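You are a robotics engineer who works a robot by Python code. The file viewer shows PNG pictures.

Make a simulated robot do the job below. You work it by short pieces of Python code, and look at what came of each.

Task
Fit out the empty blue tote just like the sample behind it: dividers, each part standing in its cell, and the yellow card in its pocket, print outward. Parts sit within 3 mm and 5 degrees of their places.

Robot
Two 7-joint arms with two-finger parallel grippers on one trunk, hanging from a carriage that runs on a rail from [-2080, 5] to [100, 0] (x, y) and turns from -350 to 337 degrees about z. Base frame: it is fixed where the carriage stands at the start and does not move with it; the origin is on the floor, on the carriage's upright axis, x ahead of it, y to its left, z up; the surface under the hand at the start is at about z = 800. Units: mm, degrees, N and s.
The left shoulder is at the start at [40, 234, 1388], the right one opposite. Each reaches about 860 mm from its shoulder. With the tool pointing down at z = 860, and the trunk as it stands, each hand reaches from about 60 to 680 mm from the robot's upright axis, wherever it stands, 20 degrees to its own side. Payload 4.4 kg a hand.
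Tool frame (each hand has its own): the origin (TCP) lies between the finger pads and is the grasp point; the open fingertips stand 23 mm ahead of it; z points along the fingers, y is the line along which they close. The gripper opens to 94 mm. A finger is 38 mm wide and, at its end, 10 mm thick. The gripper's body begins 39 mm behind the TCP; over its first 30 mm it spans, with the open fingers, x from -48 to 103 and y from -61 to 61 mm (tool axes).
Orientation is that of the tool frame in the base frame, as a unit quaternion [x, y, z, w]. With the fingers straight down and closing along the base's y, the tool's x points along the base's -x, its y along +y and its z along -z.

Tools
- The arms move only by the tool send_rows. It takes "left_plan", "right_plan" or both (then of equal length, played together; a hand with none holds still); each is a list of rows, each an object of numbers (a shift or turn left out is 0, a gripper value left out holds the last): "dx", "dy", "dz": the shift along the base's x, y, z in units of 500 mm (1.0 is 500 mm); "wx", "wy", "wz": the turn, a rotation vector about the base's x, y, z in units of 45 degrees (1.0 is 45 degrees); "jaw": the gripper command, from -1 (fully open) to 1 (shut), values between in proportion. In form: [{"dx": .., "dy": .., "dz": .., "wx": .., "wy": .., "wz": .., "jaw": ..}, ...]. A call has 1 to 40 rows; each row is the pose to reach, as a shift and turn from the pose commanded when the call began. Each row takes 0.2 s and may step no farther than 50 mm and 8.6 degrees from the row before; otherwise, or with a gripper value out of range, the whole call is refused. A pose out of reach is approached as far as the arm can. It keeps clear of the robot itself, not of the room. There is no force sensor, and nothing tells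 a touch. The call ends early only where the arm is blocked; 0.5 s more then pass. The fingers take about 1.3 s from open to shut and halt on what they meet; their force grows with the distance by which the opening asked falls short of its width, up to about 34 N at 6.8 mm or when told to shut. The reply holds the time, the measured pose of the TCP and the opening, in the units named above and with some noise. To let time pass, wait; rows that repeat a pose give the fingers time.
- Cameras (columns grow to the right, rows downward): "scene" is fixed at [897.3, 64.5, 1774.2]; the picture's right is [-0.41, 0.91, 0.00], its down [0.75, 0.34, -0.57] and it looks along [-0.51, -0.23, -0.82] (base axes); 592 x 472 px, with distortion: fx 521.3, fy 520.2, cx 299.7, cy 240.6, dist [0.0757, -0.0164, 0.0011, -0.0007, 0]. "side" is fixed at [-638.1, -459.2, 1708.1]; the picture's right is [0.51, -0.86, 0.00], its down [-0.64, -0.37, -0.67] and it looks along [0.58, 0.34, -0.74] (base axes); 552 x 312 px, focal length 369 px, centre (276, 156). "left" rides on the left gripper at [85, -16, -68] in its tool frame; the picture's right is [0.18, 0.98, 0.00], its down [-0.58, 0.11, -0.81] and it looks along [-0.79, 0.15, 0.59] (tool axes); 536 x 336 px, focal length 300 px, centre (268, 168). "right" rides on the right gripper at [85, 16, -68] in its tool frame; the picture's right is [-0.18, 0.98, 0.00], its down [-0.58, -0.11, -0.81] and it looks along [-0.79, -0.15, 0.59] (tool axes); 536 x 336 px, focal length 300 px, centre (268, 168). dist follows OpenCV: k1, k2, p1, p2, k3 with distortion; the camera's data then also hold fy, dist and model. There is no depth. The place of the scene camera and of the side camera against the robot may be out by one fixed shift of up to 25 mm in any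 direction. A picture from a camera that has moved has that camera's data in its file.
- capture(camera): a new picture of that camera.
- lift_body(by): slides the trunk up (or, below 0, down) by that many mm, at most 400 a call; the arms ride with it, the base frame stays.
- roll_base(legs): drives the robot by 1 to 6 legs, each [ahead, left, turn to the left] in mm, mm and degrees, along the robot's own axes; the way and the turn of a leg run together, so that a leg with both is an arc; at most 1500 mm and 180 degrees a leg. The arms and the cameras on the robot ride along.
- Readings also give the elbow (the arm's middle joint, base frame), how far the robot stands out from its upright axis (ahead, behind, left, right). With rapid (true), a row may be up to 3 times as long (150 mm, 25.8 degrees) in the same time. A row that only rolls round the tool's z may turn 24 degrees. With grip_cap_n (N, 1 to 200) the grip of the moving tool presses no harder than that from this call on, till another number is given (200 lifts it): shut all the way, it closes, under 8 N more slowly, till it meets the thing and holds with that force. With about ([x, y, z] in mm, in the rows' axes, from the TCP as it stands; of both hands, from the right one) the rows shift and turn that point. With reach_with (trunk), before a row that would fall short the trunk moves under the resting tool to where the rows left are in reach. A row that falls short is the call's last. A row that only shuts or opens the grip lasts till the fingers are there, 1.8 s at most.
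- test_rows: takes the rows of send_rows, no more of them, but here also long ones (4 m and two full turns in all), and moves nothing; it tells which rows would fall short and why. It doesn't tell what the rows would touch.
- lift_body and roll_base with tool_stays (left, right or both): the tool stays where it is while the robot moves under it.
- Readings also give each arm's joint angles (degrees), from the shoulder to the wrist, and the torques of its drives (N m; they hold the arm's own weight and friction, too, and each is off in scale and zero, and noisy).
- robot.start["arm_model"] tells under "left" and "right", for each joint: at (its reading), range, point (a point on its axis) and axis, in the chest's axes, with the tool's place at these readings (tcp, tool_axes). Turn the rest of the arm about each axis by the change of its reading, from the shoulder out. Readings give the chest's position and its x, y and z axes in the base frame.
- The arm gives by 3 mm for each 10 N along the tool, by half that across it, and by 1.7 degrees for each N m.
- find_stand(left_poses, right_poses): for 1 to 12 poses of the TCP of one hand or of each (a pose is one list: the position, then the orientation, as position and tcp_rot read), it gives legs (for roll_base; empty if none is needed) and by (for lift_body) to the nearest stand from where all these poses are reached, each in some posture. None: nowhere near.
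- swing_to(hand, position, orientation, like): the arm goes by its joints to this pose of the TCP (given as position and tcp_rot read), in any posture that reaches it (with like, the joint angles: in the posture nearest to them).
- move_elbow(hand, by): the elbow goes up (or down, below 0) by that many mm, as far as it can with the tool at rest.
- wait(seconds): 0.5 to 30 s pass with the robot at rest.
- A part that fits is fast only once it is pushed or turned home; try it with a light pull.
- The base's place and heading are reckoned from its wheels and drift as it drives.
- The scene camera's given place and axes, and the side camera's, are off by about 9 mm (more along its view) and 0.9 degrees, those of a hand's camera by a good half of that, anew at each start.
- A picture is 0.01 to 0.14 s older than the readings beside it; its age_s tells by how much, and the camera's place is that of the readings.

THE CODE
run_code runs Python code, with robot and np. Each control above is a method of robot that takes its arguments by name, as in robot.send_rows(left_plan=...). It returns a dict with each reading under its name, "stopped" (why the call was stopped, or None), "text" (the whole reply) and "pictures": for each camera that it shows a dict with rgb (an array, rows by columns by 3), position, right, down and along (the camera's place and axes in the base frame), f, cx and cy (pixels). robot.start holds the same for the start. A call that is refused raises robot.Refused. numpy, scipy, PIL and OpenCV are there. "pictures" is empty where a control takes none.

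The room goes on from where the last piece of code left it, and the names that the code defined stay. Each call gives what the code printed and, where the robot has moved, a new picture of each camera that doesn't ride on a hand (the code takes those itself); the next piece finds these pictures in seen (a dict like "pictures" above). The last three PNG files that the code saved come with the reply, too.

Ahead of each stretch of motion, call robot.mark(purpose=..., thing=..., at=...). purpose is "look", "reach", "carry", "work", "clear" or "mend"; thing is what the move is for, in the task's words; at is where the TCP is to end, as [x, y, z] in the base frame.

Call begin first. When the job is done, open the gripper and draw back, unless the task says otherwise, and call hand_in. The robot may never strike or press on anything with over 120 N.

Request:
begin()

```text
The code runs in /workdir/runs/start0.
clock: 0.0
left_position: [445.2, -58.9, 1083.1]
left_tcp_rot: [0.0, 1.0, 0.0, 0.0]
left_finger_gap: 93.9
left_joint angles: [43.9, 1.4, -57.5, 95.1, 40.9, -114.9, 68.1]
left_joint torques: [22.51, -4.1, 4.79, 5.04, 0.08, -0.09, 0.03]
left_elbow: [310.6, 217.8, 1130.4]
right_position: [398.0, -501.8, 1114.4]
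right_tcp_rot: [-0.001, 1.0, 0.0, 0.0]
right_finger_gap: 93.6
right_joint angles: [12.8, 78.9, -22.3, 108.7, 76.7, -84.9, 22.6]
right_joint torques: [8.74, 16.84, 7.86, 1.77, -0.04, 0.14, -0.13]
right_elbow: [86.4, -599.6, 1311.7]
trunk travel left (down, up): [-525.0, 245.0]
robot x, y, heading: [-2.3, 0.5, 0.1]
stands out: [495.0, 94.0, 305.0, 672.0]
chest position: [-0.5, -0.3, 1387.3]
chest axes: [[1.0, 0.0, 0.0], [0.0, 1.0, 0.0], [0.0, 0.0, 1.0]]
at 0 s; pictures: scene, side
```

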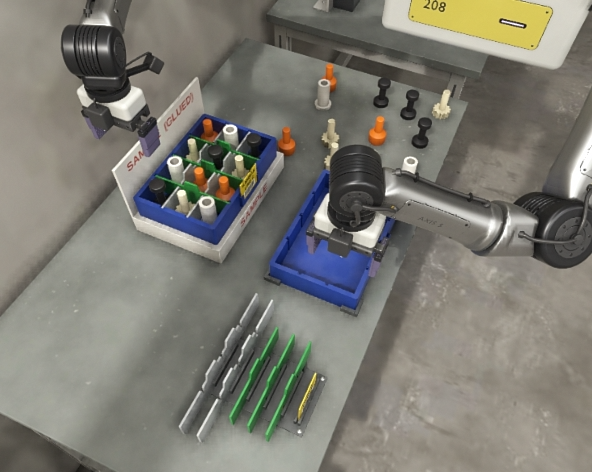

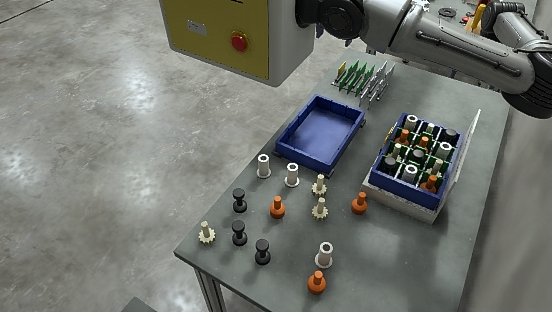

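```python
import numpy as np, cv2, json
from PIL import Image
print(robot.start.keys())
for k,v in robot.start.items():
    if k not in ('pictures','text'): print(k, v)
P={}
for c in ['scene','side','left','right']:
    r=robot.capture(camera=c)
    P[c]=r['pictures'][c]
    print(c,{k:v for k,v in P[c].items() if k!='rgb'})
def save(img,name,s=2,box=None):
    if box is not None:
        img=img[box[1]:box[3],box[0]:box[2]]
    im=cv2.resize(img,None,fx=s,fy=s,interpolation=cv2.INTER_CUBIC)
    Image.fromarray(im).save(name)
save(P['scene']['rgb'],'scene.png',2.5)
save(P['left']['rgb'],'left.png',2.5)
save(P['right']['rgb'],'right.png',2.5)
```

```text
dict_keys(['stopped', 'text', 'clock', 'left_position', 'left_tcp_rot', 'left_finger_gap', 'left_joint angles', 'left_joint torques', 'left_elbow', 'right_position', 'right_tcp_rot', 'right_finger_gap', 'right_joint angles', 'right_joint torques', 'right_elbow', 'trunk travel left (down, up)', 'robot x, y, heading', 'stands out', 'chest position', 'chest axes', 'pictures', 'arm_model'])
stopped None
clock 0.0
left_position [445.2, -58.9, 1083.1]
left_tcp_rot [0.0, 1.0, 0.0, 0.0]
left_finger_gap 93.9
left_joint angles [43.9, 1.4, -57.5, 95.1, 40.9, -114.9, 68.1]
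left_joint torques [22.51, -4.1, 4.79, 5.04, 0.08, -0.09, 0.03]
left_elbow [310.6, 217.8, 1130.4]
right_position [398.0, -501.8, 1114.4]
right_tcp_rot [-0.001, 1.0, 0.0, 0.0]
right_finger_gap 93.6
right_joint angles [12.8, 78.9, -22.3, 108.7, 76.7, -84.9, 22.6]
right_joint torques [8.74, 16.84, 7.86, 1.77, -0.04, 0.14, -0.13]
right_elbow [86.4, -599.6, 1311.7]
trunk travel left (down, up) [-525.0, 245.0]
robot x, y, heading [-2.3, 0.5, 0.1]
stands out [495.0, 94.0, 305.0, 672.0]
chest position [-0.5, -0.3, 1387.3]
chest axes [[1.0, 0.0, 0.0], [0.0, 1.0, 0.0], [0.0, 0.0, 1.0]]
arm_model {'left': {'at': [43.88, 1.39, -57.46, 95.12, 40.89, -114.9, 68.09], 'range': [[-66.0, 170.0], [-23.0, 147.0], [-147.0, 147.0], [2.0, 144.0], [-164.0, 164.0], [-115.0, 115.0], [-172.0, 172.0]], 'point': [[40.0, 161.4, 0.0], [40.0, 234.3, 0.0], [117.9, 237.1, -80.9], [312.1, 217.1, -258.6], [370.0, 127.8, -236.2], [444.9, -58.4, -143.0], [444.9, -58.4, -198.0]], 'axis': [[0.0, -1.0, 0.0], [0.7208, 0.0, 0.6931], [-0.6929, -0.0242, 0.7206], [-0.5986, -0.5378, -0.5937], [-0.3384, 0.8415, -0.4211], [-0.9278, -0.3731, 0.0001], [0.0001, 0.0, 1.0]], 'slides': [False, False, False, False, False, False, False], 'tcp': [444.9, -58.4, -305.0], 'tool_axes': [[-1.0, 0.0001, 0.0001], [0.0001, 1.0, 0.0], [-0.0001, 0.0, -1.0]]}, 'right': {'at': [12.84, 78.91, -22.31, 108.74, 76.71, -84.91, 22.64], 'range': [[-66.0, 170.0], [-23.0, 147.0], [-147.0, 147.0], [2.0, 144.0], [-164.0, 164.0], [-115.0, 115.0], [-172.0, 172.0]], 'point': [[40.0, -161.4, 0.0], [40.0, -234.4, 0.0], [44.8, -344.6, -21.0], [86.8, -599.6, -75.1], [193.7, -587.9, -91.5], [397.0, -502.8, -111.3], [397.0, -502.8, -166.3]], 'axis': [[0.0, -1.0, 0.0], [-0.975, 0.0, -0.2222], [0.0427, -0.9813, -0.1875], [0.1684, -0.1779, 0.9695], [0.9189, 0.3844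, -0.0891], [0.386, -0.9225, 0.0007], [-0.0001, -0.0008, -1.0]], 'slides': [False, False, False, False, False, False, False], 'tcp': [397.0, -502.9, -273.3], 'tool_axes': [[-1.0, -0.0011, 0.0001], [-0.0011, 1.0, -0.0008], [-0.0001, -0.0008, -1.0]]}}
scene {'position': array([ 897.3,   64.5, 1774.2]), 'right': array([-0.4134,  0.9105,  0.    ]), 'down': array([ 0.7512,  0.3411, -0.5651]), 'along': array([-0.5146, -0.2336, -0.825 ]), 'f': 521.3, 'cx': 299.7, 'cy': 240.6, 'fy': 520.2, 'dist': array([ 0.0757, -0.0164,  0.0011, -0.0007,  0.    ]), 'model': 'radial', 'age_s': 0.096}
side {'position': array([-638.1, -459.2, 1708.1]), 'right': array([ 0.5053, -0.863 ,  0.    ]), 'down': array([-0.6377, -0.3734, -0.6737]), 'along': array([ 0.5814,  0.3404, -0.739 ]), 'f': 369.3, 'cx': 276.0, 'cy': 156.0, 'age_s': 0.108}
left {'position': array([ 359. ,  -74.3, 1152. ]), 'right': array([-0.1837,  0.9829, -0.002 ]), 'down': array([0.581 , 0.1103, 0.8065]), 'along': array([ 0.7929,  0.147 , -0.5914]), 'f': 299.9, 'cx': 268.0, 'cy': 168.0, 'age_s': 0.025}
right {'position': array([ 311. , -485.8, 1183.8]), 'right': array([0.1826, 0.9832, 0.    ]), 'down': array([ 0.5817, -0.108 ,  0.8062]), 'along': array([ 0.7926, -0.1473, -0.5917]), 'f': 299.9, 'cx': 268.0, 'cy': 168.0, 'age_s': 0.025}
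at 0 s; pictures: scene.png, left.png, right.png
```

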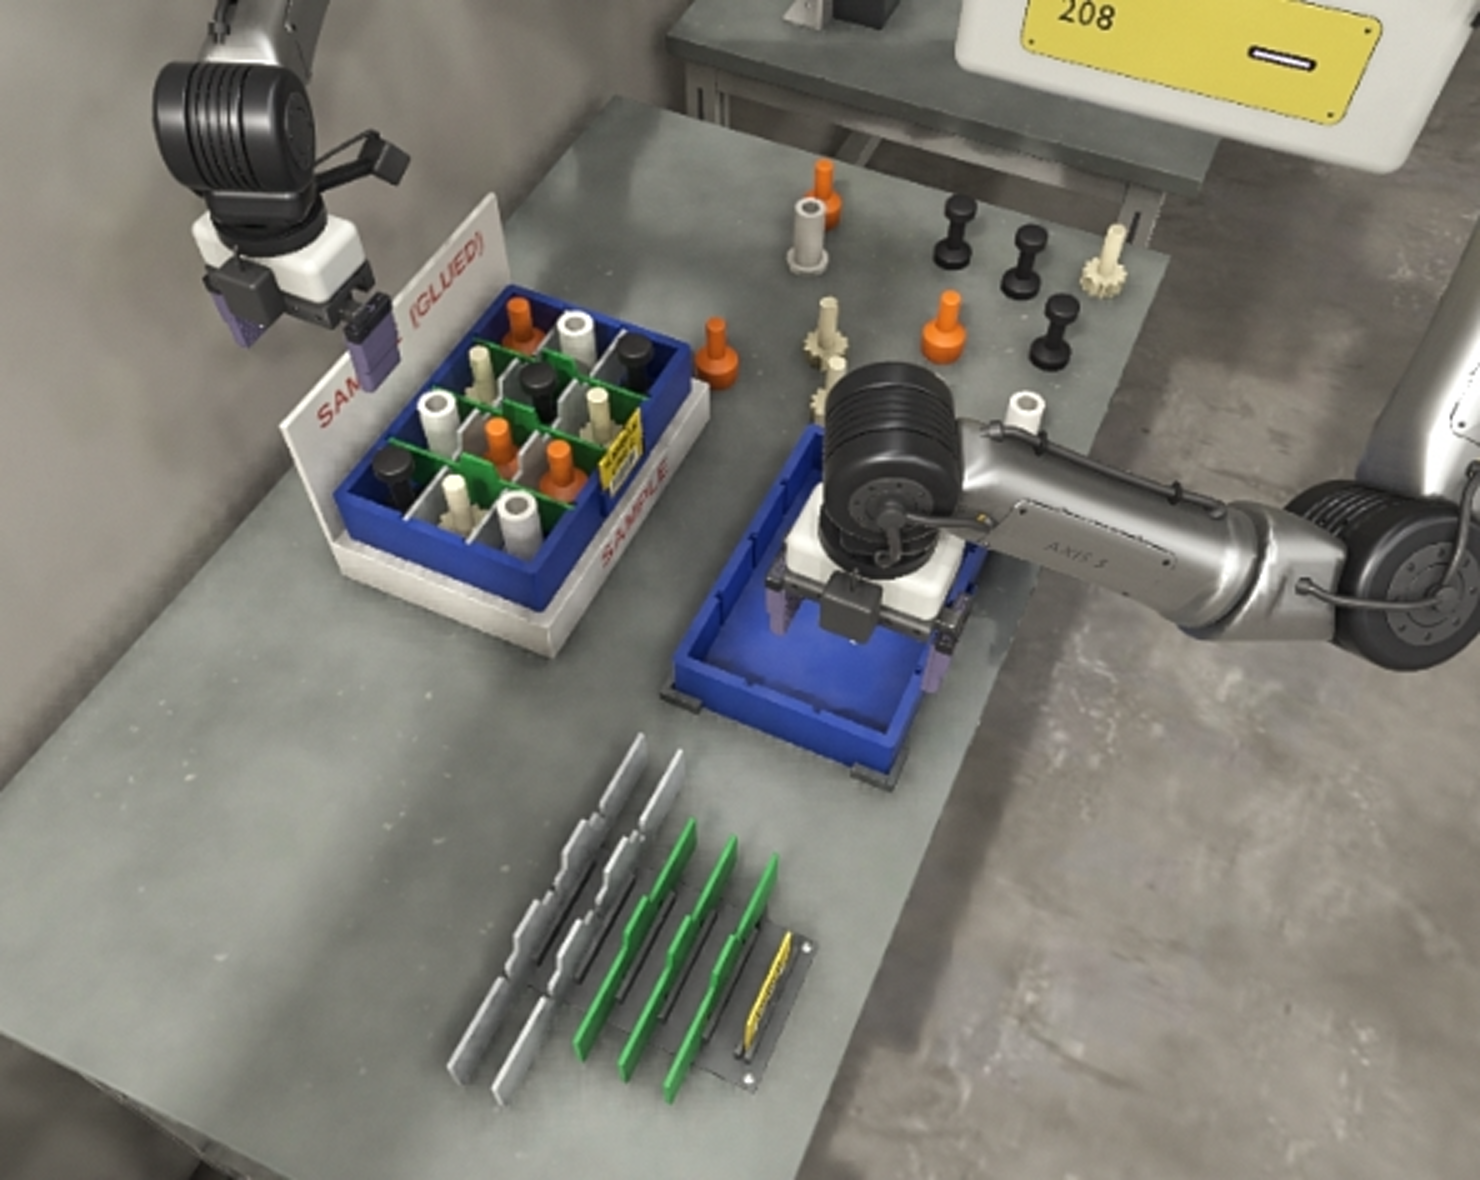

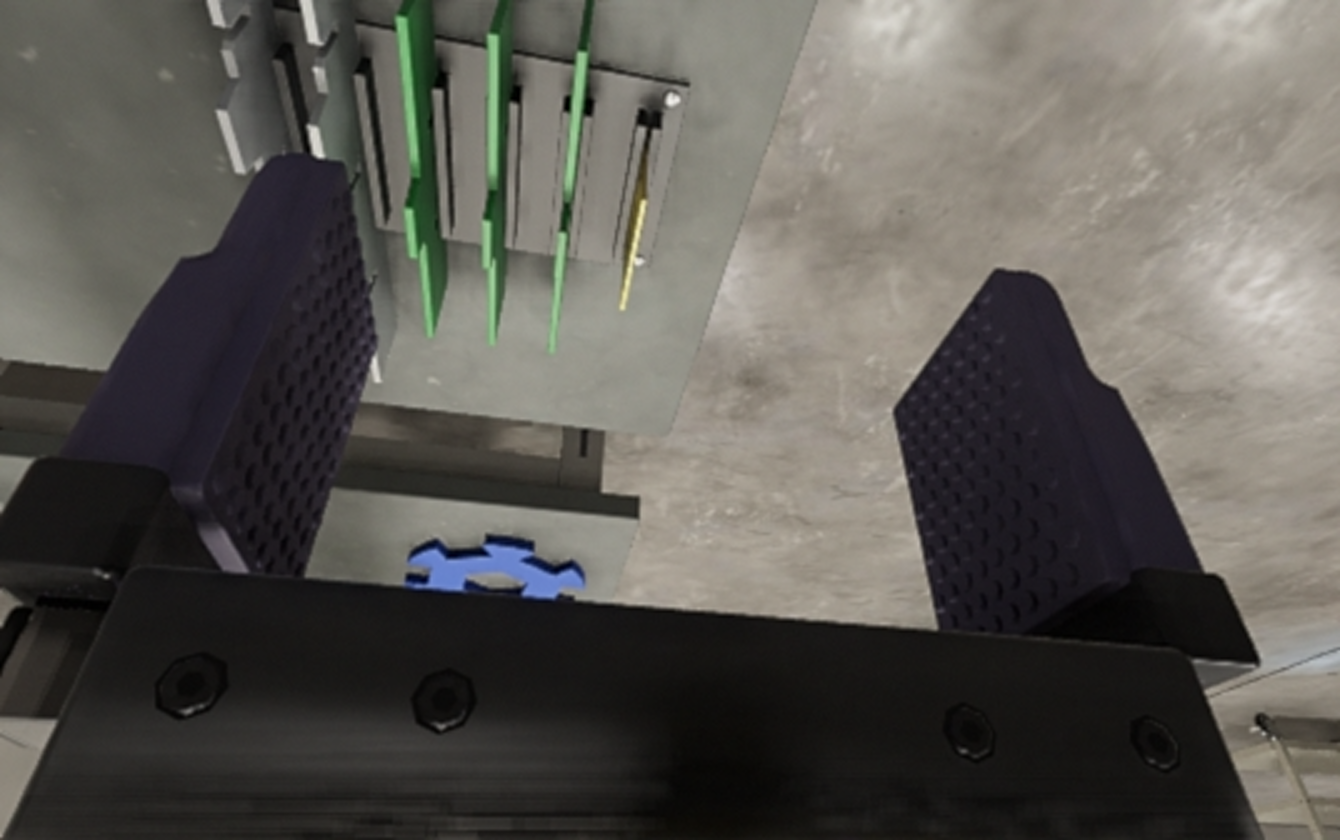

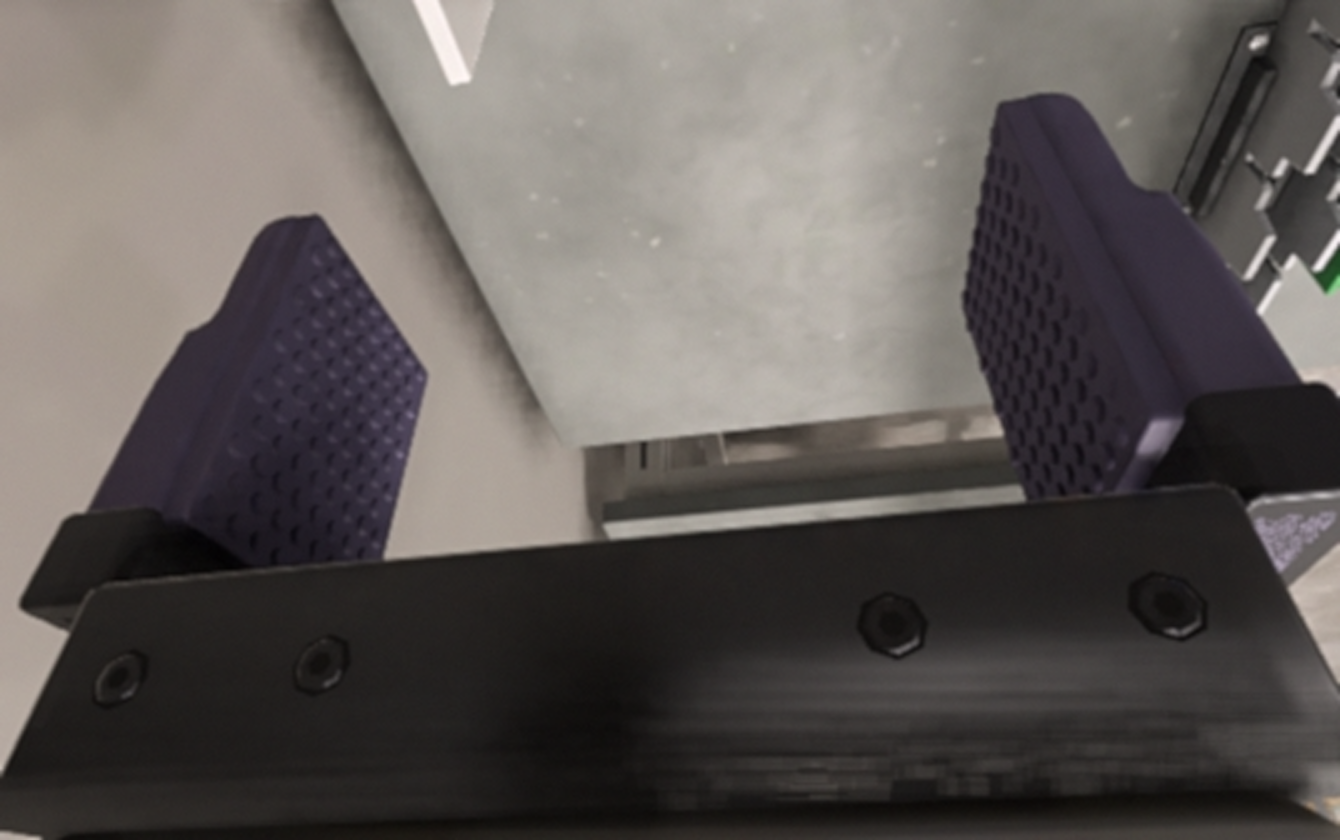

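```python
from scipy.spatial.transform import Rotation as Rot
from scipy.optimize import least_squares
def avg(c,n=8):
    ps=[robot.capture(camera=c)['pictures'][c] for _ in range(n)]
    p=dict(ps[-1]); p['rgb']=np.clip(np.mean([q['rgb'].astype(float) for q in ps],0)+.5,0,255).astype(np.uint8)
    for k in ('position','right','down','along'): p[k]=np.mean([q[k] for q in ps],0)
    return p
def camR(p):
    R=np.array([p['right'],p['down'],p['along']],float)
    u,s,vt=np.linalg.svd(R); return u@vt
def proj(p,X):
    X=np.atleast_2d(np.array(X,float))
    c=(X-p['position'])@camR(p).T
    x=c[:,0]/c[:,2]; y=c[:,1]/c[:,2]
    if 'dist' in p:
        k1,k2,p1,p2,k3=p['dist']; r2=x*x+y*y
        f=1+k1*r2+k2*r2*r2+k3*r2**3
        x,y=x*f+2*p1*x*y+p2*(r2+2*x*x), y*f+p1*(r2+2*y*y)+2*p2*x*y
    return np.stack([p['f']*x+p['cx'],p.get('fy',p['f'])*y+p['cy']],1)
def ray(p,uv):
    uv=np.atleast_2d(np.array(uv,float))
    x=(uv[:,0]-p['cx'])/p['f']; y=(uv[:,1]-p['cy'])/p.get('fy',p['f'])
    if 'dist' in p:
        K=np.eye(3); n=cv2.undistortPoints(np.stack([x,y],1)[:,None,:],K,np.array(p['dist']))[:,0]
        x,y=n[:,0],n[:,1]
    d=np.stack([x,y,np.ones_like(x)],1)@camR(p)
    return d/np.linalg.norm(d,axis=1,keepdims=True)
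def onz(p,uv,z):
    d=ray(p,uv); t=(z-p['position'][2])/d[:,2]
    return p['position']+d*t[:,None]
def tri(obs):
    A=np.zeros((3,3));b=np.zeros(3)
    for p,uv in obs:
        d=ray(p,uv)[0];M=np.eye(3)-np.outer(d,d);A+=M;b+=M@p['position']
    X=np.linalg.solve(A,b)
    return X,[np.round(proj(p,X)[0]-uv,1) for p,uv in obs]
def zoom(p,box,s,name,grid=10,pts=None,lines=None,gamma=1.0):
    # pixel-centre convention: integer coordinate = pixel centre
    img=p['rgb'] if isinstance(p,dict) else p
    x0,y0,x1,y1=box
    im=img[y0:y1,x0:x1]
    if gamma!=1: im=(255*(im/255.)**gamma).astype(np.uint8)
    im=cv2.resize(im,None,fx=s,fy=s,interpolation=cv2.INTER_CUBIC).copy()
    T=lambda u,v:(int(round((u-x0+.5)*s-.5)),int(round((v-y0+.5)*s-.5)))
    if grid:
        for u in range((x0//grid+1)*grid,x1,grid):
            a=T(u,y0); cv2.line(im,(a[0],0),(a[0],8),(255,255,0),1)
            cv2.putText(im,str(u),(a[0]-12,20),cv2.FONT_HERSHEY_SIMPLEX,.38,(255,255,0),1,cv2.LINE_AA)
        for v in range((y0//grid+1)*grid,y1,grid):
            a=T(x0,v); cv2.line(im,(0,a[1]),(8,a[1]),(255,255,0),1)
            cv2.putText(im,str(v),(10,a[1]+4),cv2.FONT_HERSHEY_SIMPLEX,.38,(255,255,0),1,cv2.LINE_AA)
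    if pts is not None:
        for u,v in pts: cv2.drawMarker(im,T(u,v),(255,0,255),cv2.MARKER_CROSS,9,1)
    if lines is not None:
        for L in lines:
            q=np.array([[( (u-x0+.5)*s-.5)*16,((v-y0+.5)*s-.5)*16] for u,v in L]).astype(np.int32)
            cv2.polylines(im,[q],False,(255,0,0),1,cv2.LINE_AA,4)
    Image.fromarray(im).save(name)
S0={c:avg(c,10) for c in ['scene','side','left','right']}
zoom(S0['scene'],(100,60,310,280),6,'a.png')
zoom(S0['side'],(180,50,490,305),4.5,'b.png')
zoom(S0['scene'],(165,280,345,455),7,'c.png')
```

```text
at 0 s; pictures: a.png, b.png, c.png
```

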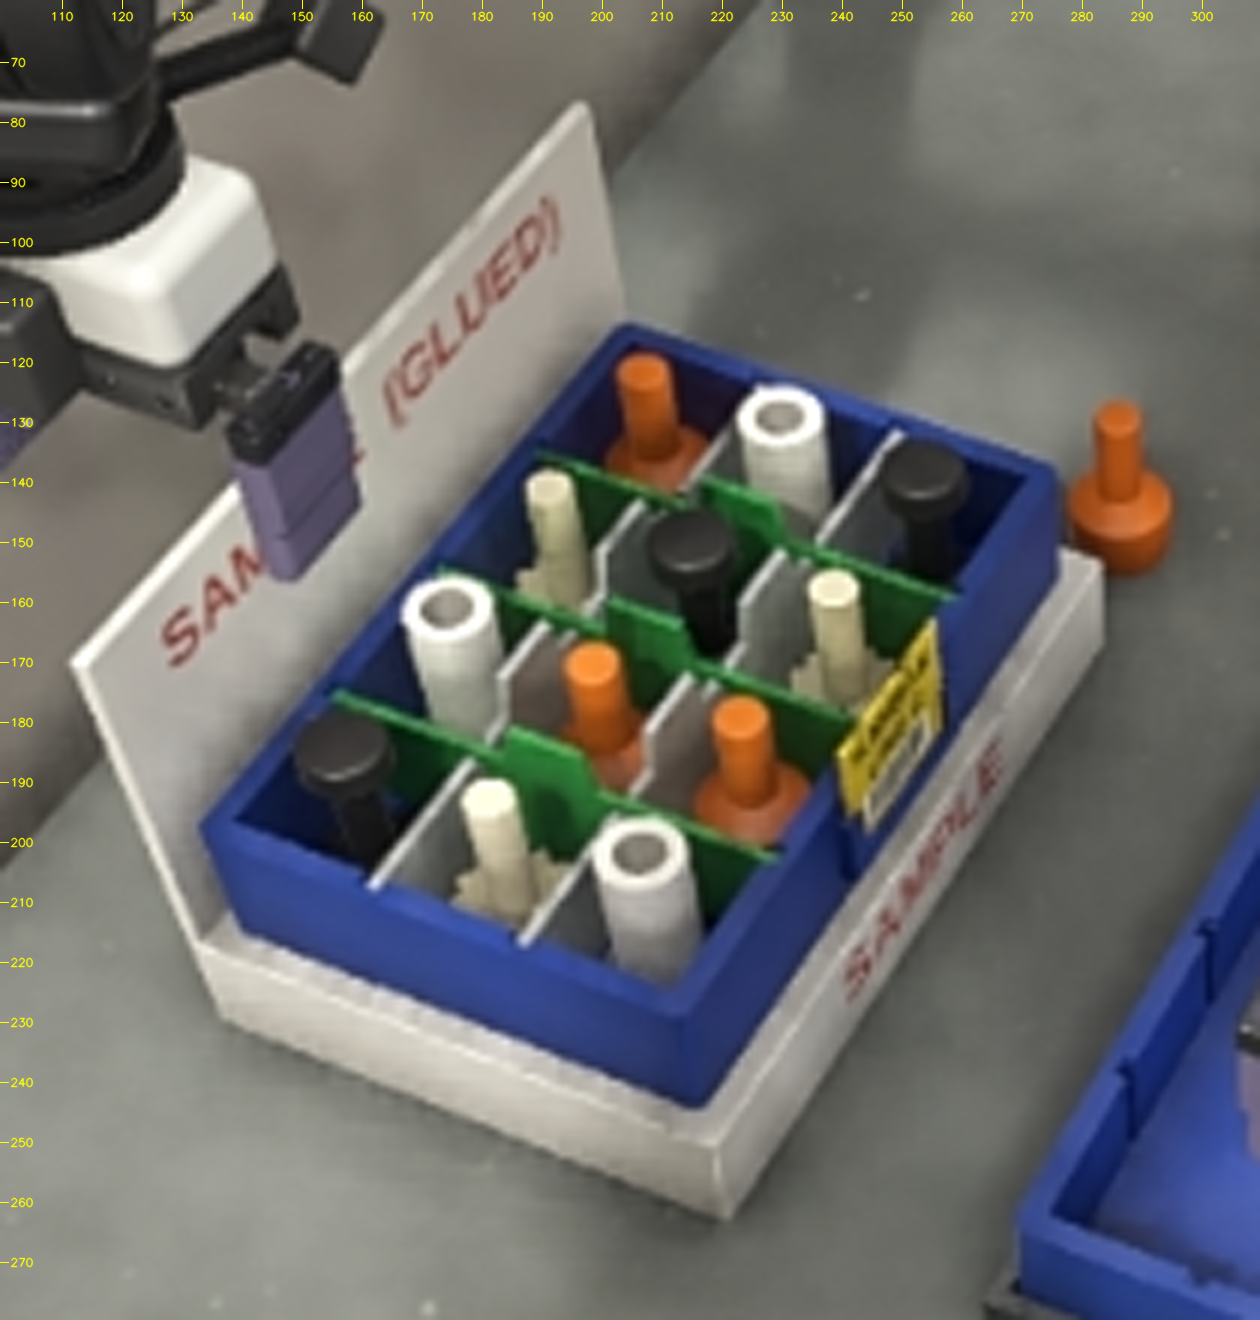

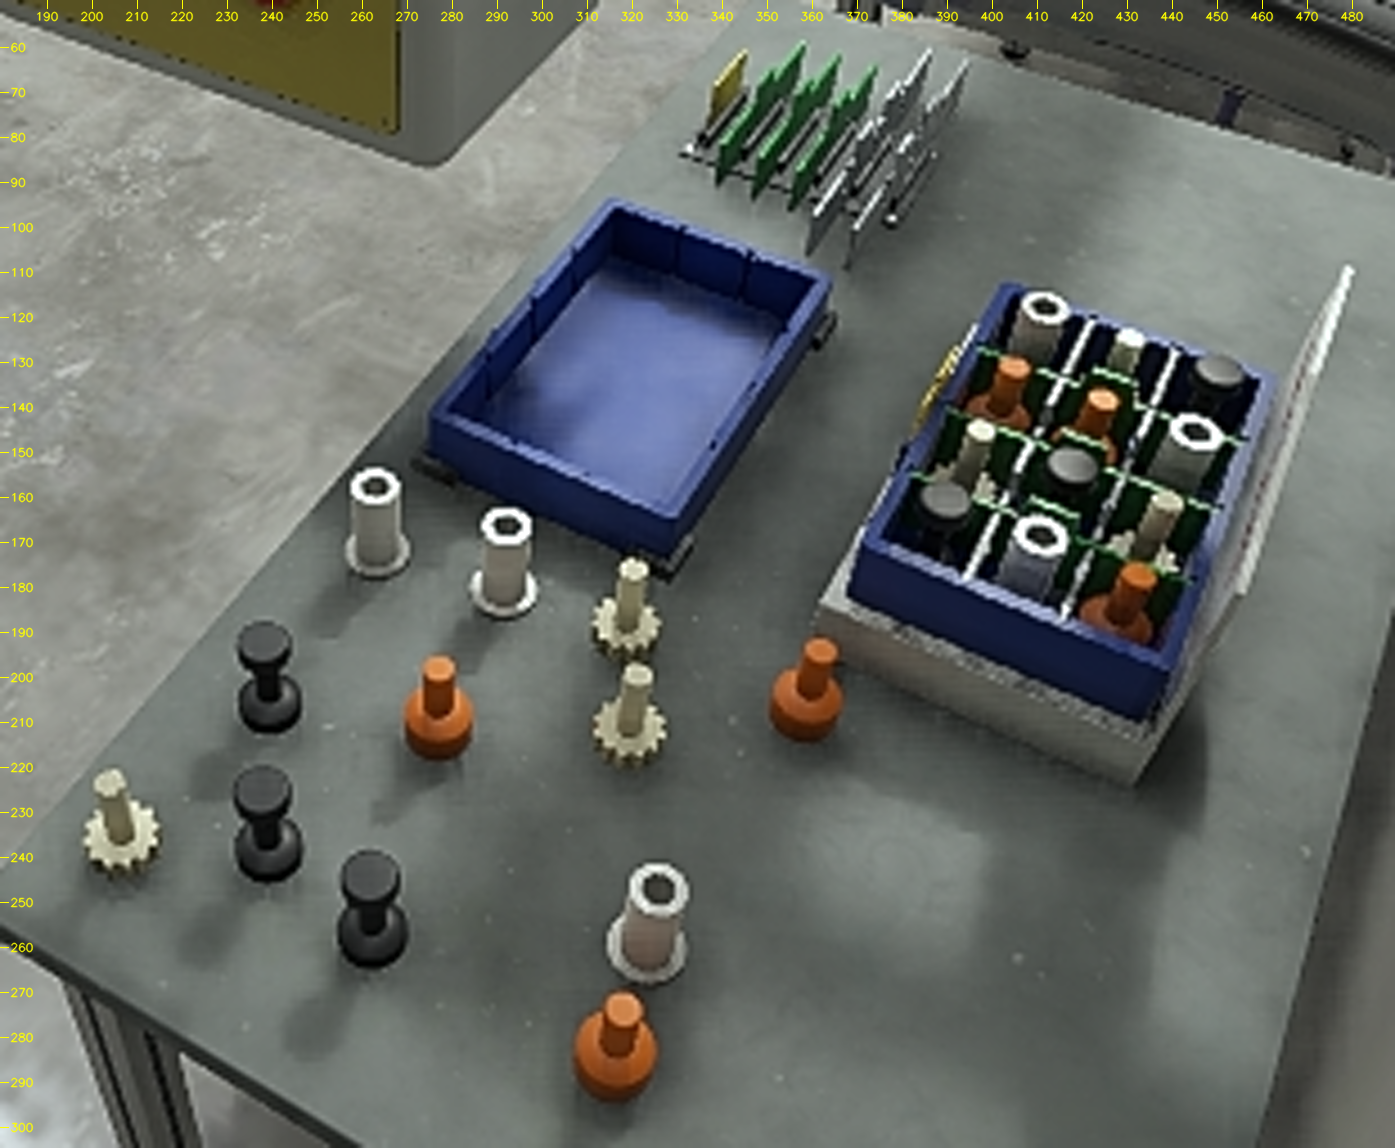

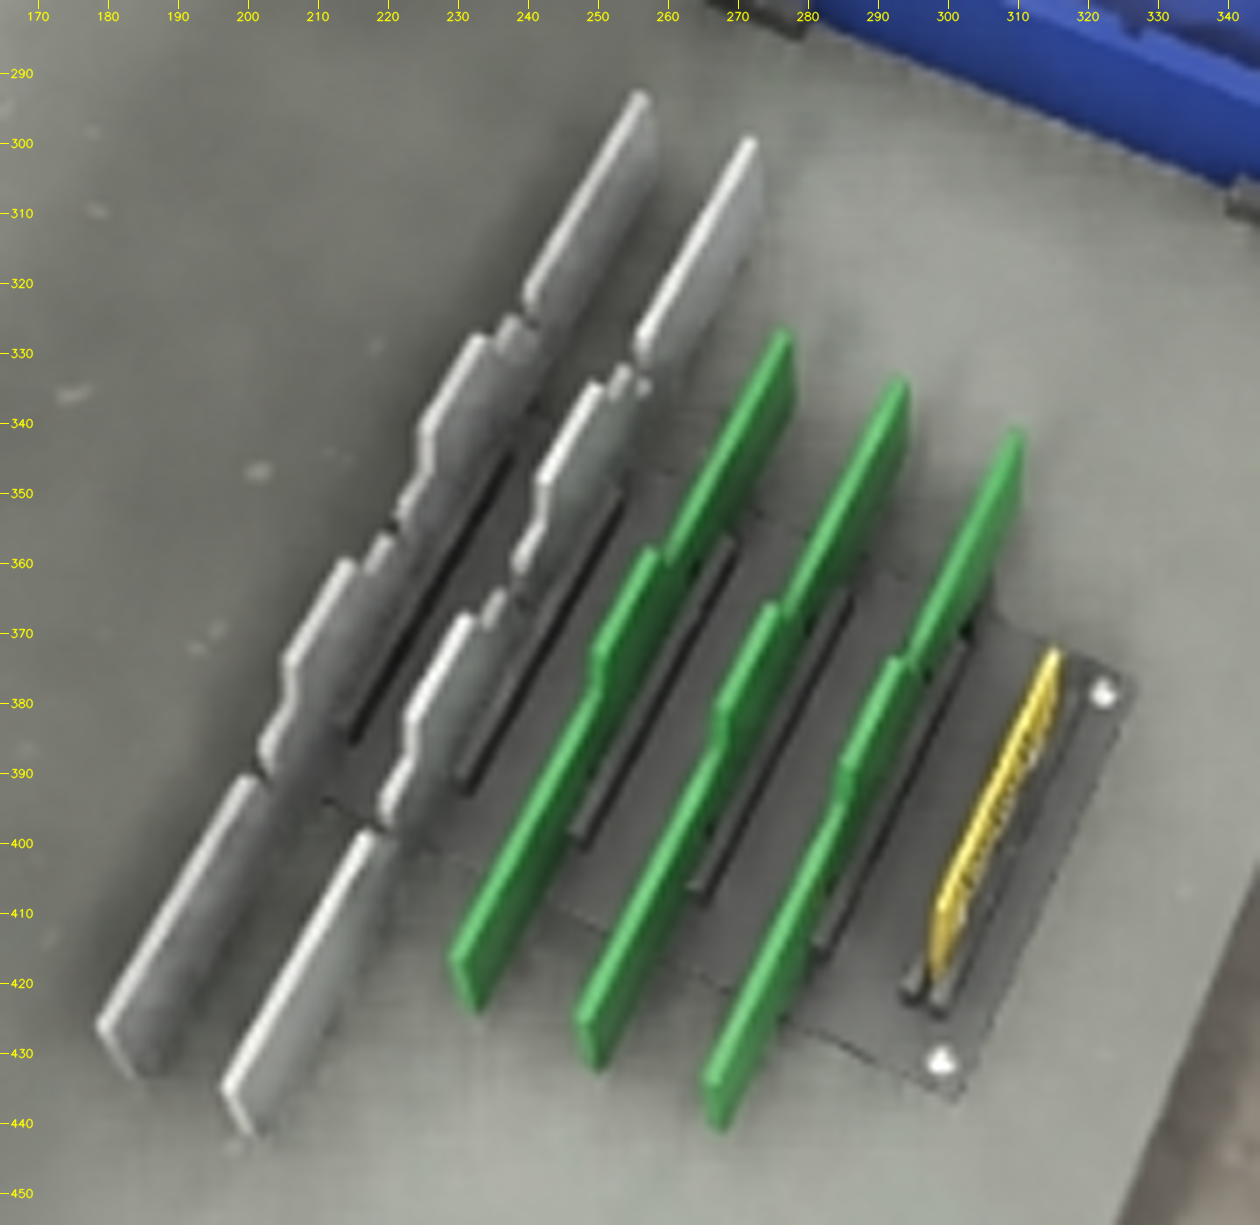

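```python
sc,sd=S0['scene'],S0['side']
pairs={'sA':((204,113.5),(440,199)),'sB':((275.5,137.5),(371,170)),'sC':((214,229),(403,112.5)),'sD':((133,197),(463,133)),
'o1':((286,129),(362,194.5)),'w_s1':((206,201.7),(411.5,118)),'w_s2':((174,161),(445.5,145.5)),'w_s3':((229.5,129),(410.5,168.7)),
'tote+x-y':((269.5,261),(364,112)),'gr2far':((179,426),(394.5,63)),'gr1far':((197,435),(386,61)),'g3far':((229.5,417),(374,64.5)),'g1far':((266,434),(358,59)),
'sign+x':((112,170),(479,109))}
for k,(a,b) in pairs.items():
    X,e=tri([(sc,a),(sd,b)]); print(k,X.round(1),e)
zoom(sc,(255,10,475,200),6,'a.png')
zoom(sc,(250,150,420,330),7,'b.png')
zoom(S0['left'],(70,0,300,170),6,'c.png')
```

```text
sA [  97.7 -550.4  889.4] [array([2. , 0.7]), array([ 2.1, -0.1])]
sB [  99.1 -353.7  891.3] [array([2.7, 0.5]), array([2.3, 0.1])]
sC [ 392.9 -354.9  891.4] [array([2.3, 0.5]), array([ 1.5, -0.1])]
sD [ 392.3 -551.   893.6] [array([3.2, 1.1]), array([ 2.4, -0.4])]
o1 [  30.2 -359.5  856.7] [array([2.6, 0.4]), array([2.4, 0.2])]
w_s1 [ 351.8 -391.5  915.4] [array([3.2, 0.8]), array([ 2.2, -0.2])]
w_s2 [ 281.6 -514.1  915.6] [array([2.6, 0.9]), array([ 2.1, -0.3])]
w_s3 [ 140.3 -451.5  914.2] [array([2.8, 0.8]), array([ 2.5, -0.1])]
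tote+x-y [ 388.  -229.4  841.7] [array([3.1, 0.5]), array([1.9, 0.1])]
gr2far [ 752.1 -223.6  835.7] [array([4. , 0.6]), array([ 1.7, -0.2])]
gr1far [ 751.9 -187.9  833.4] [array([4.1, 0.6]), array([ 1.8, -0.1])]
g3far [ 702.8 -152.6  832.2] [array([3.6, 0.5]), array([ 1.6, -0. ])]
g1far [702.5 -81.1 834.9] [array([3.5, 0.4]), array([1.5, 0.1])]
sign+x [ 405.8 -560.8  987.7] [array([3.6, 1.5]), array([ 2.6, -0.6])]
at 0 s; pictures: a.png, b.png, c.png
```

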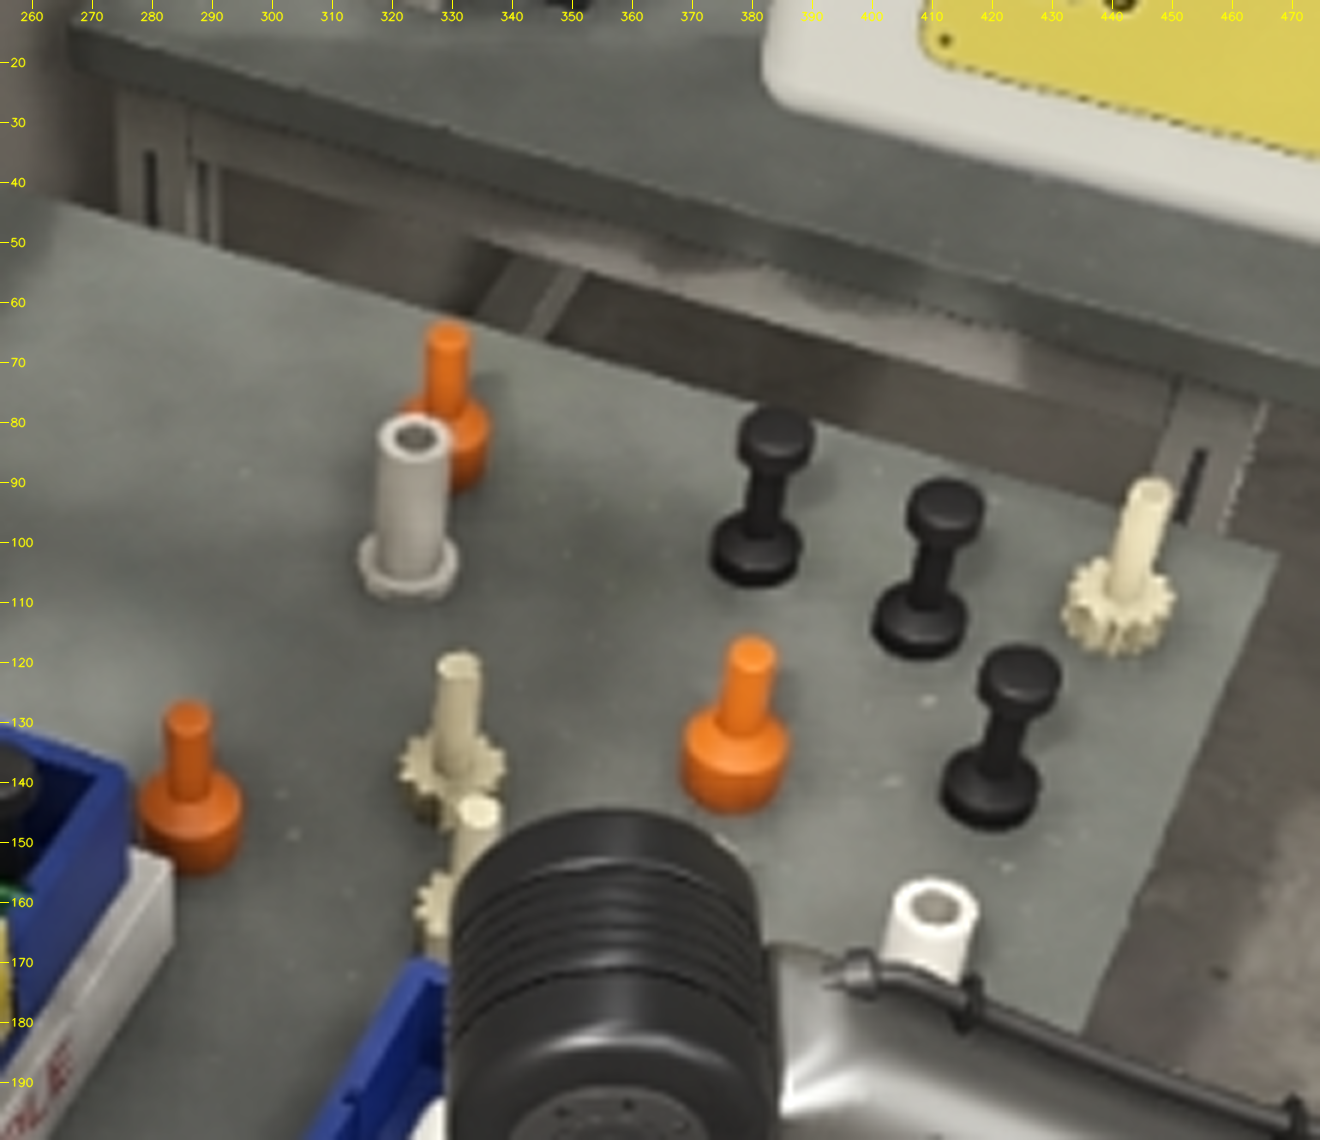

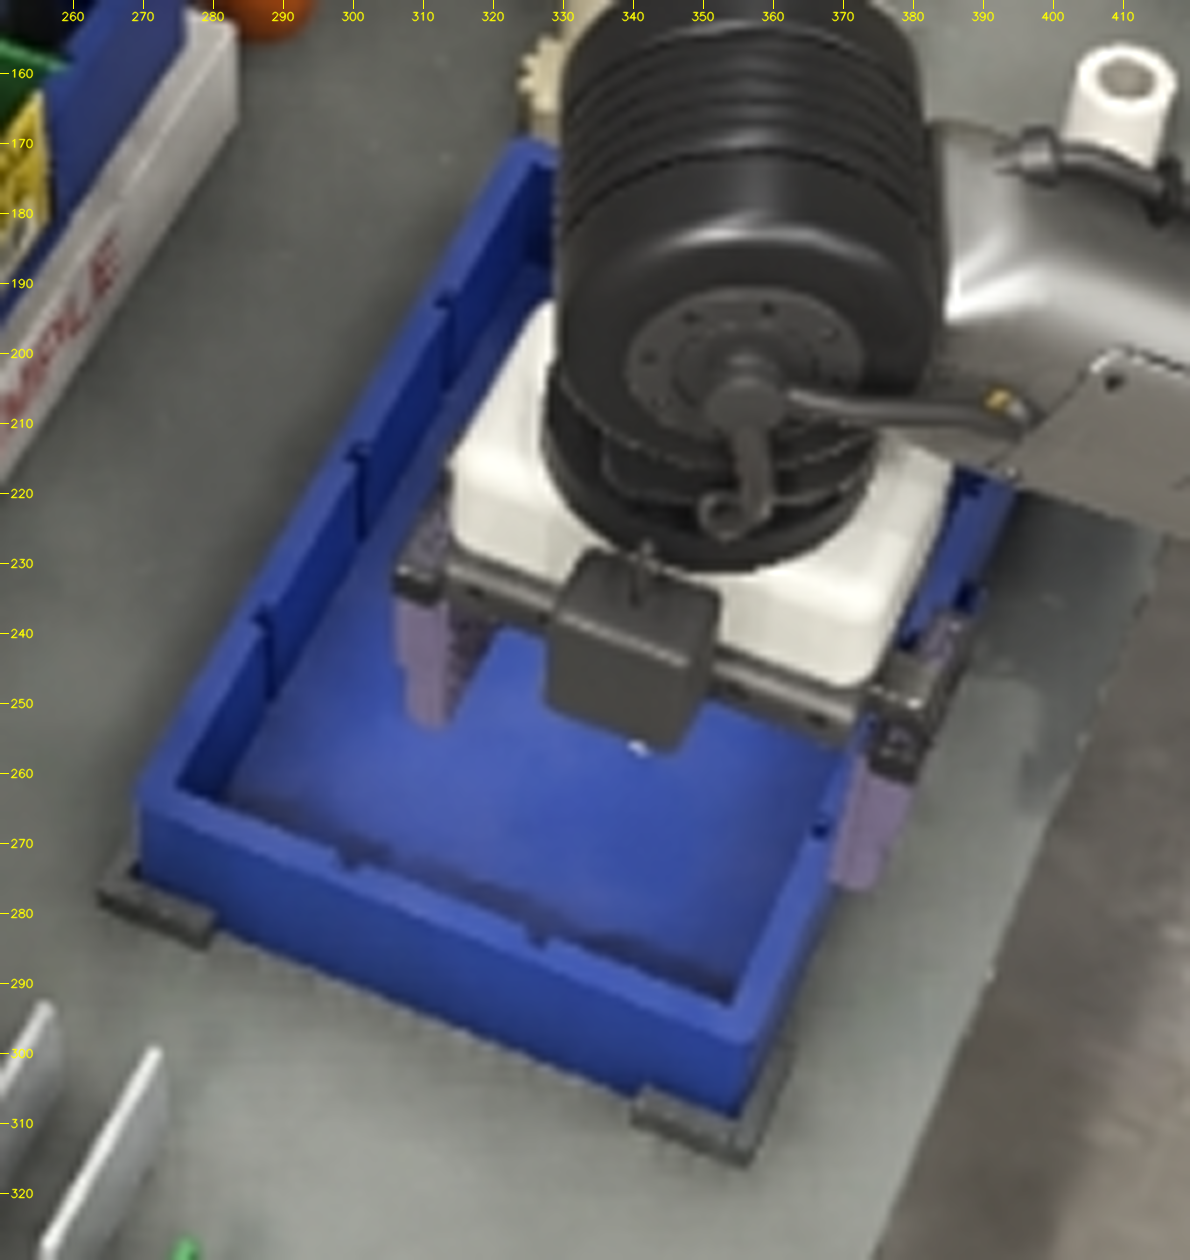

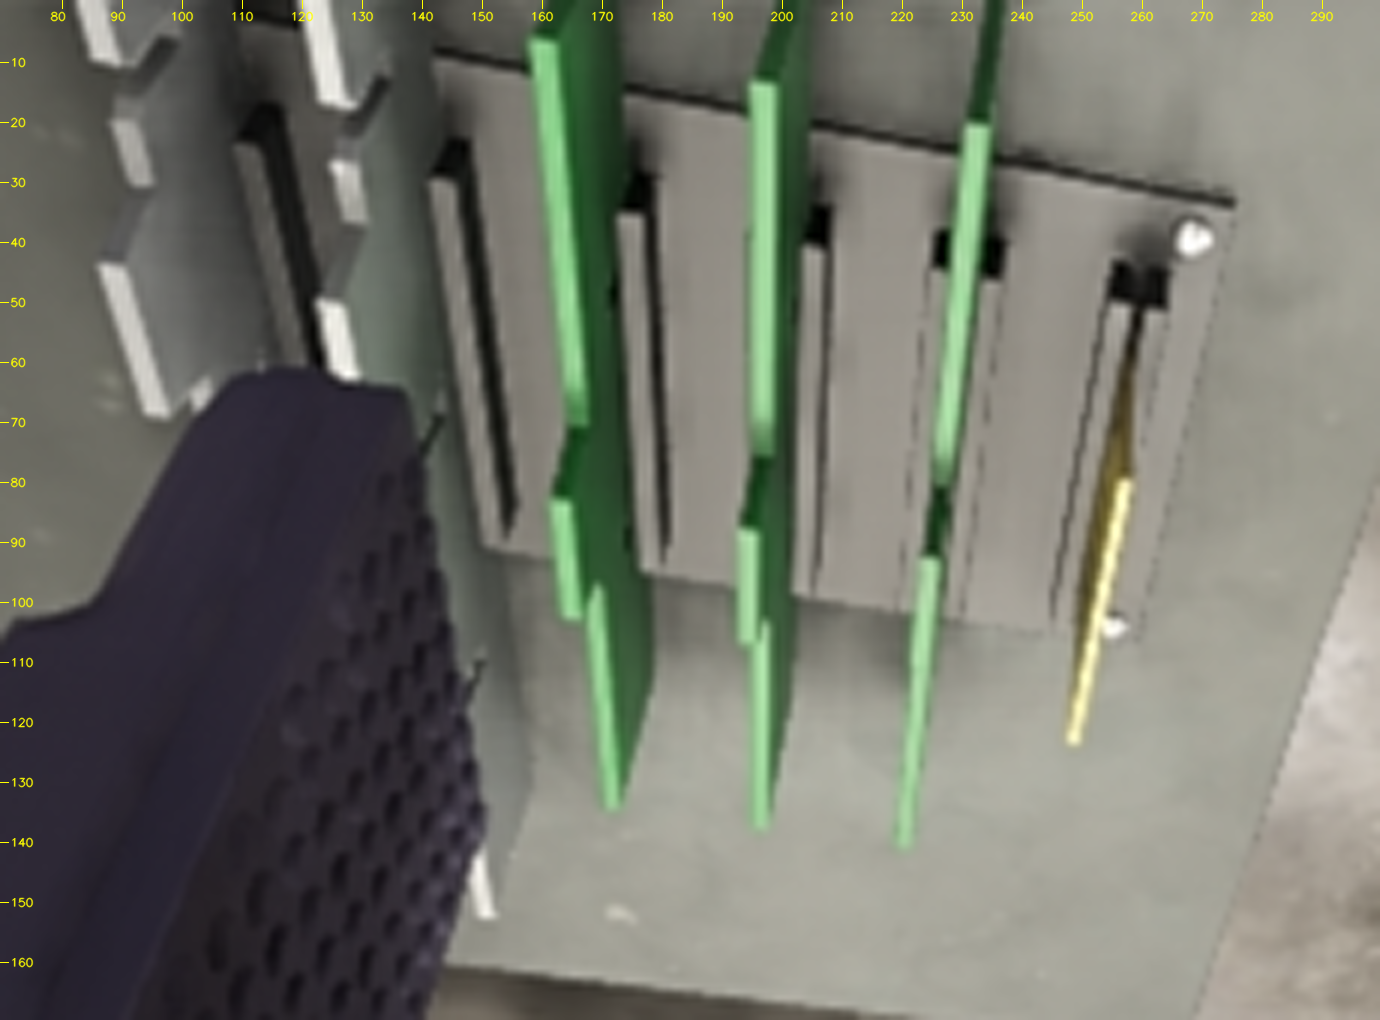

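```python
r=robot.capture(camera='right'); print(r['text']); print(r.keys())
rs=[robot.capture(camera='right') for _ in range(20)]
for k in ['right_position','right_tcp_rot','left_position','robot x, y, heading']:
    if k in rs[0]:
        a=np.array([q[k] for q in rs]); print(k,a.mean(0).round(4),a.std(0).round(4))
a=np.array([q['pictures']['right']['position'] for q in rs]); print(a.mean(0),a.std(0))
a=np.array([q['pictures']['right']['along'] for q in rs]); print(a.mean(0),a.std(0))
print(tri([(sc,(384,25)),(sd,(275,86))]))
zoom(sc,(370,0,592,120),5,'a.png')
zoom(sd,(140,0,552,130),3.3,'b.png')
zoom(S0['right'],(400,0,536,170),7,'c.png')
import inspect
print([m for m in dir(robot) if not m.startswith('_')])
```

```text
taken
dict_keys(['stopped', 'text', 'taken', 'pictures'])
[ 311.  -485.8 1183.8] [0.00000000e+00 0.00000000e+00 2.27373675e-13]
[ 0.7926 -0.1473 -0.5917] [1.11022302e-16 0.00000000e+00 1.11022302e-16]
(array([ -22.20007539, -135.71866151, 1175.24213954]), [array([18.7, -3. ]), array([14.7,  3.8])])
['Refused', 'start']
at 0 s; pictures: a.png, b.png, c.png
```

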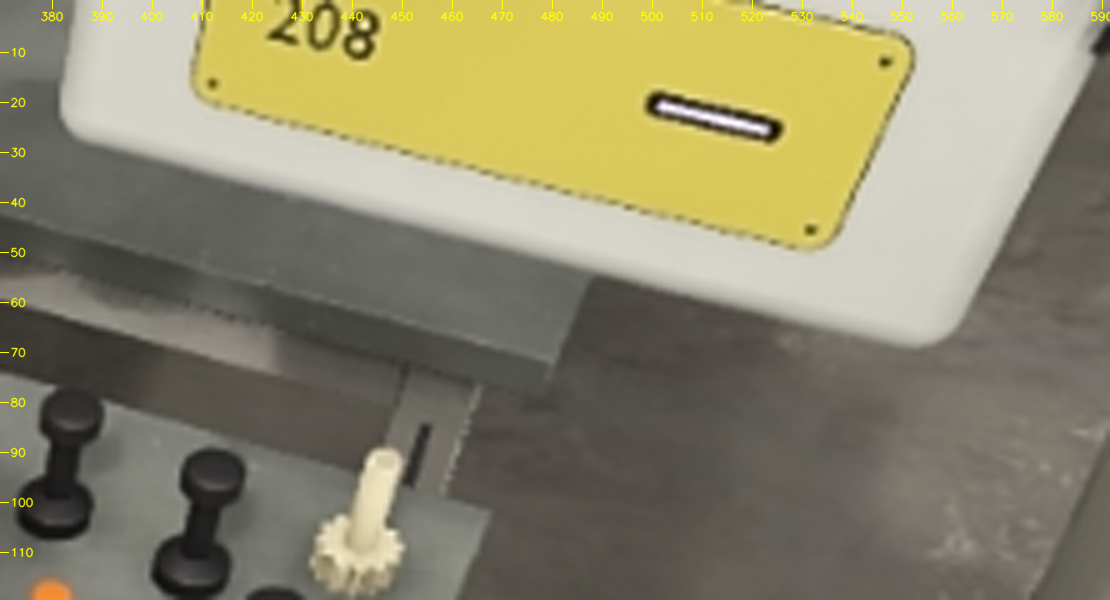

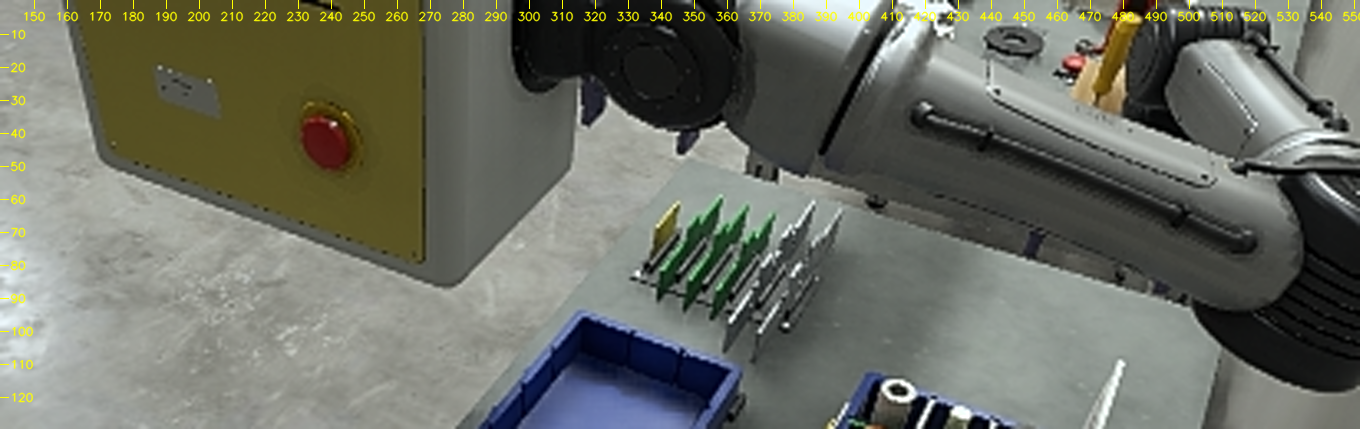

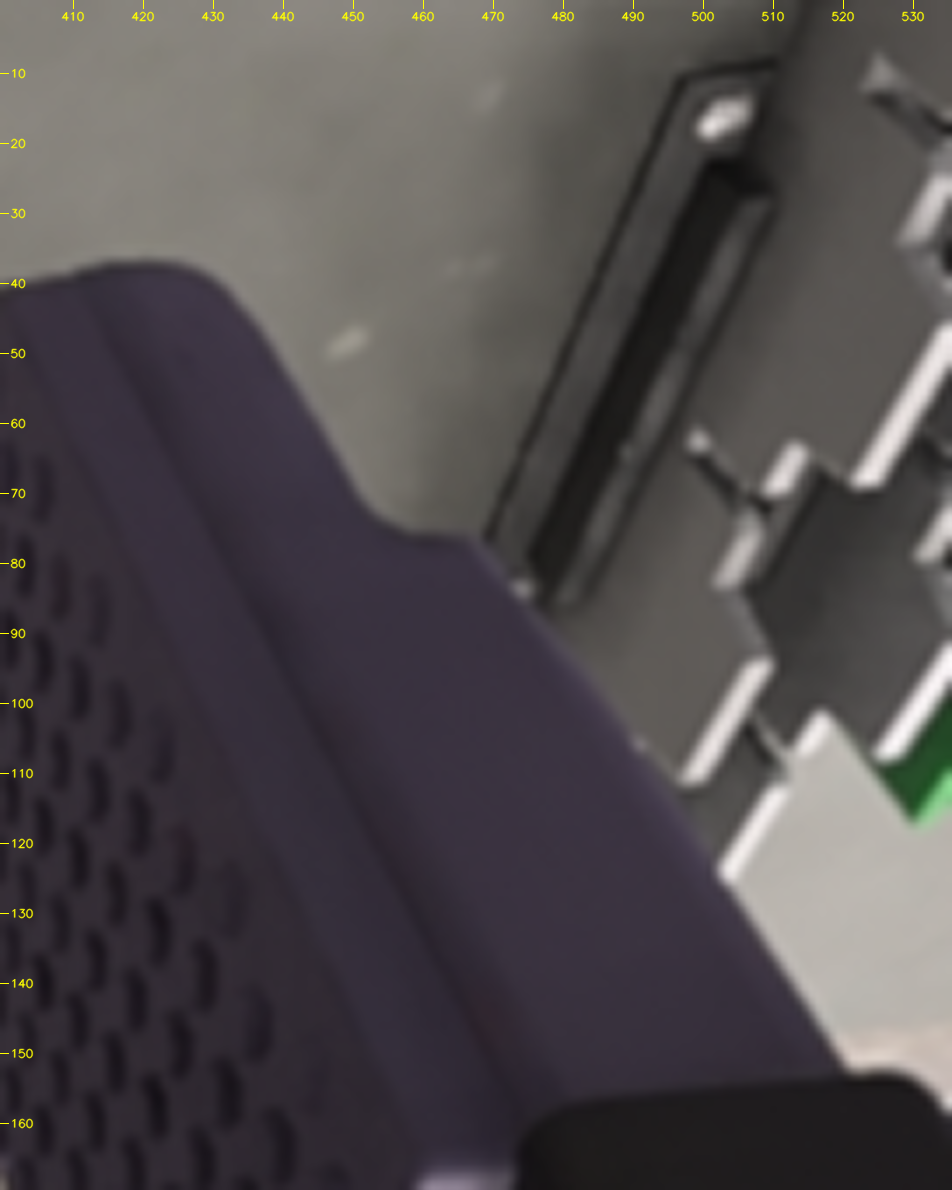

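```python
print(tri([(sc,(384,25)),(sd,(313,51))]))
# helper: rows
def Rdown(yaw):  # tool down; yaw=0: tool x = -base x
    return Rot.from_euler('z',yaw,degrees=True)*Rot.from_quat([0,1,0,0])
def rowfor(p0,R0,p,R,jaw=None):
    d=(np.array(p)-p0)/500; w=np.degrees((R*R0.inv()).as_rotvec())/45
    r=dict(dx=d[0],dy=d[1],dz=d[2],wx=w[0],wy=w[1],wz=w[2])
    if jaw is not None: r['jaw']=jaw
    return {k:float(v) for k,v in r.items()}
p0=np.array(robot.start['right_position']);R0=Rdown(0)
for tgt,yaw in [((611,-224,860),0),((611,-224,860),179),((611,-224,860),-179),((611,-45,870),0),((611,-45,870),179),((611,-45,870),-179),((240,-100,860),179),((240,-100,860),-179),((240,-30,880),-179),((-150,-60,880),0),((-150,-300,880),0)]:
    rows=[rowfor(p0,R0,p0+(np.array(tgt)-p0)*t,Rdown(yaw*t)) for t in (0.5,1)]
    r=robot.test_rows(right_plan=rows); print(tgt,yaw,r['text'])
```

```text
(array([  77.3364757 , -144.14812177, 1226.69322852]), [array([ 0.9, -0.1]), array([0.7, 0.1])])
(611, -224, 860) 0 every row is in reach
(611, -224, 860) 179 every row is in reach
(611, -224, 860) -179 every row is in reach
(611, -45, 870) 0 right hand would fall short: row 2 (row 2: the arm would meet the other arm; short by 24.0 mm and 0.0 degrees; the last pose is in reach with the trunk moved by -100.0 mm; with reach_with the robot looks for a place from which the rows are in reach)
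(611, -45, 870) 179 right hand would fall short: row 2 (row 2: the arm would meet the other arm; short by 26.0 mm and 8.0 degrees; the last pose is in reach with the trunk moved by -100.0 mm; with reach_with the robot looks for a place from which the rows are in reach)
(611, -45, 870) -179 right hand would fall short: row 2 (row 2: the arm would meet the other arm; short by 91.0 mm and 29.0 degrees; the last pose is in reach with the trunk moved by -100.0 mm; with reach_with the robot looks for a place from which the rows are in reach)
(240, -100, 860) 179 every row is in reach
(240, -100, 860) -179 right hand would fall short: row 2 (row 2: the arm would meet the robot's body; short by 32.0 mm and 11.0 degrees; another posture of the arm reaches the last pose; with reach_with the robot looks for a place from which the rows are in reach)
(240, -30, 880) -179 right hand would fall short: row 2 (row 2: the arm would meet the robot's body; short by 58.0 mm and 19.0 degrees; another posture of the arm reaches the last pose; with reach_with the robot looks for a place from which the rows are in reach)
(-150, -60, 880) 0 right hand would fall short: row 1, 2 (row 1: joint 4 at its end (1 is at the shoulder); short by 114.0 mm and 0.0 degrees; another posture of the arm reaches the last pose; with reach_with the robot looks for a place from which the rows are in reach)
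(-150, -300, 880) 0 every row is in reach
at 0 s; pictures: scene, side
```

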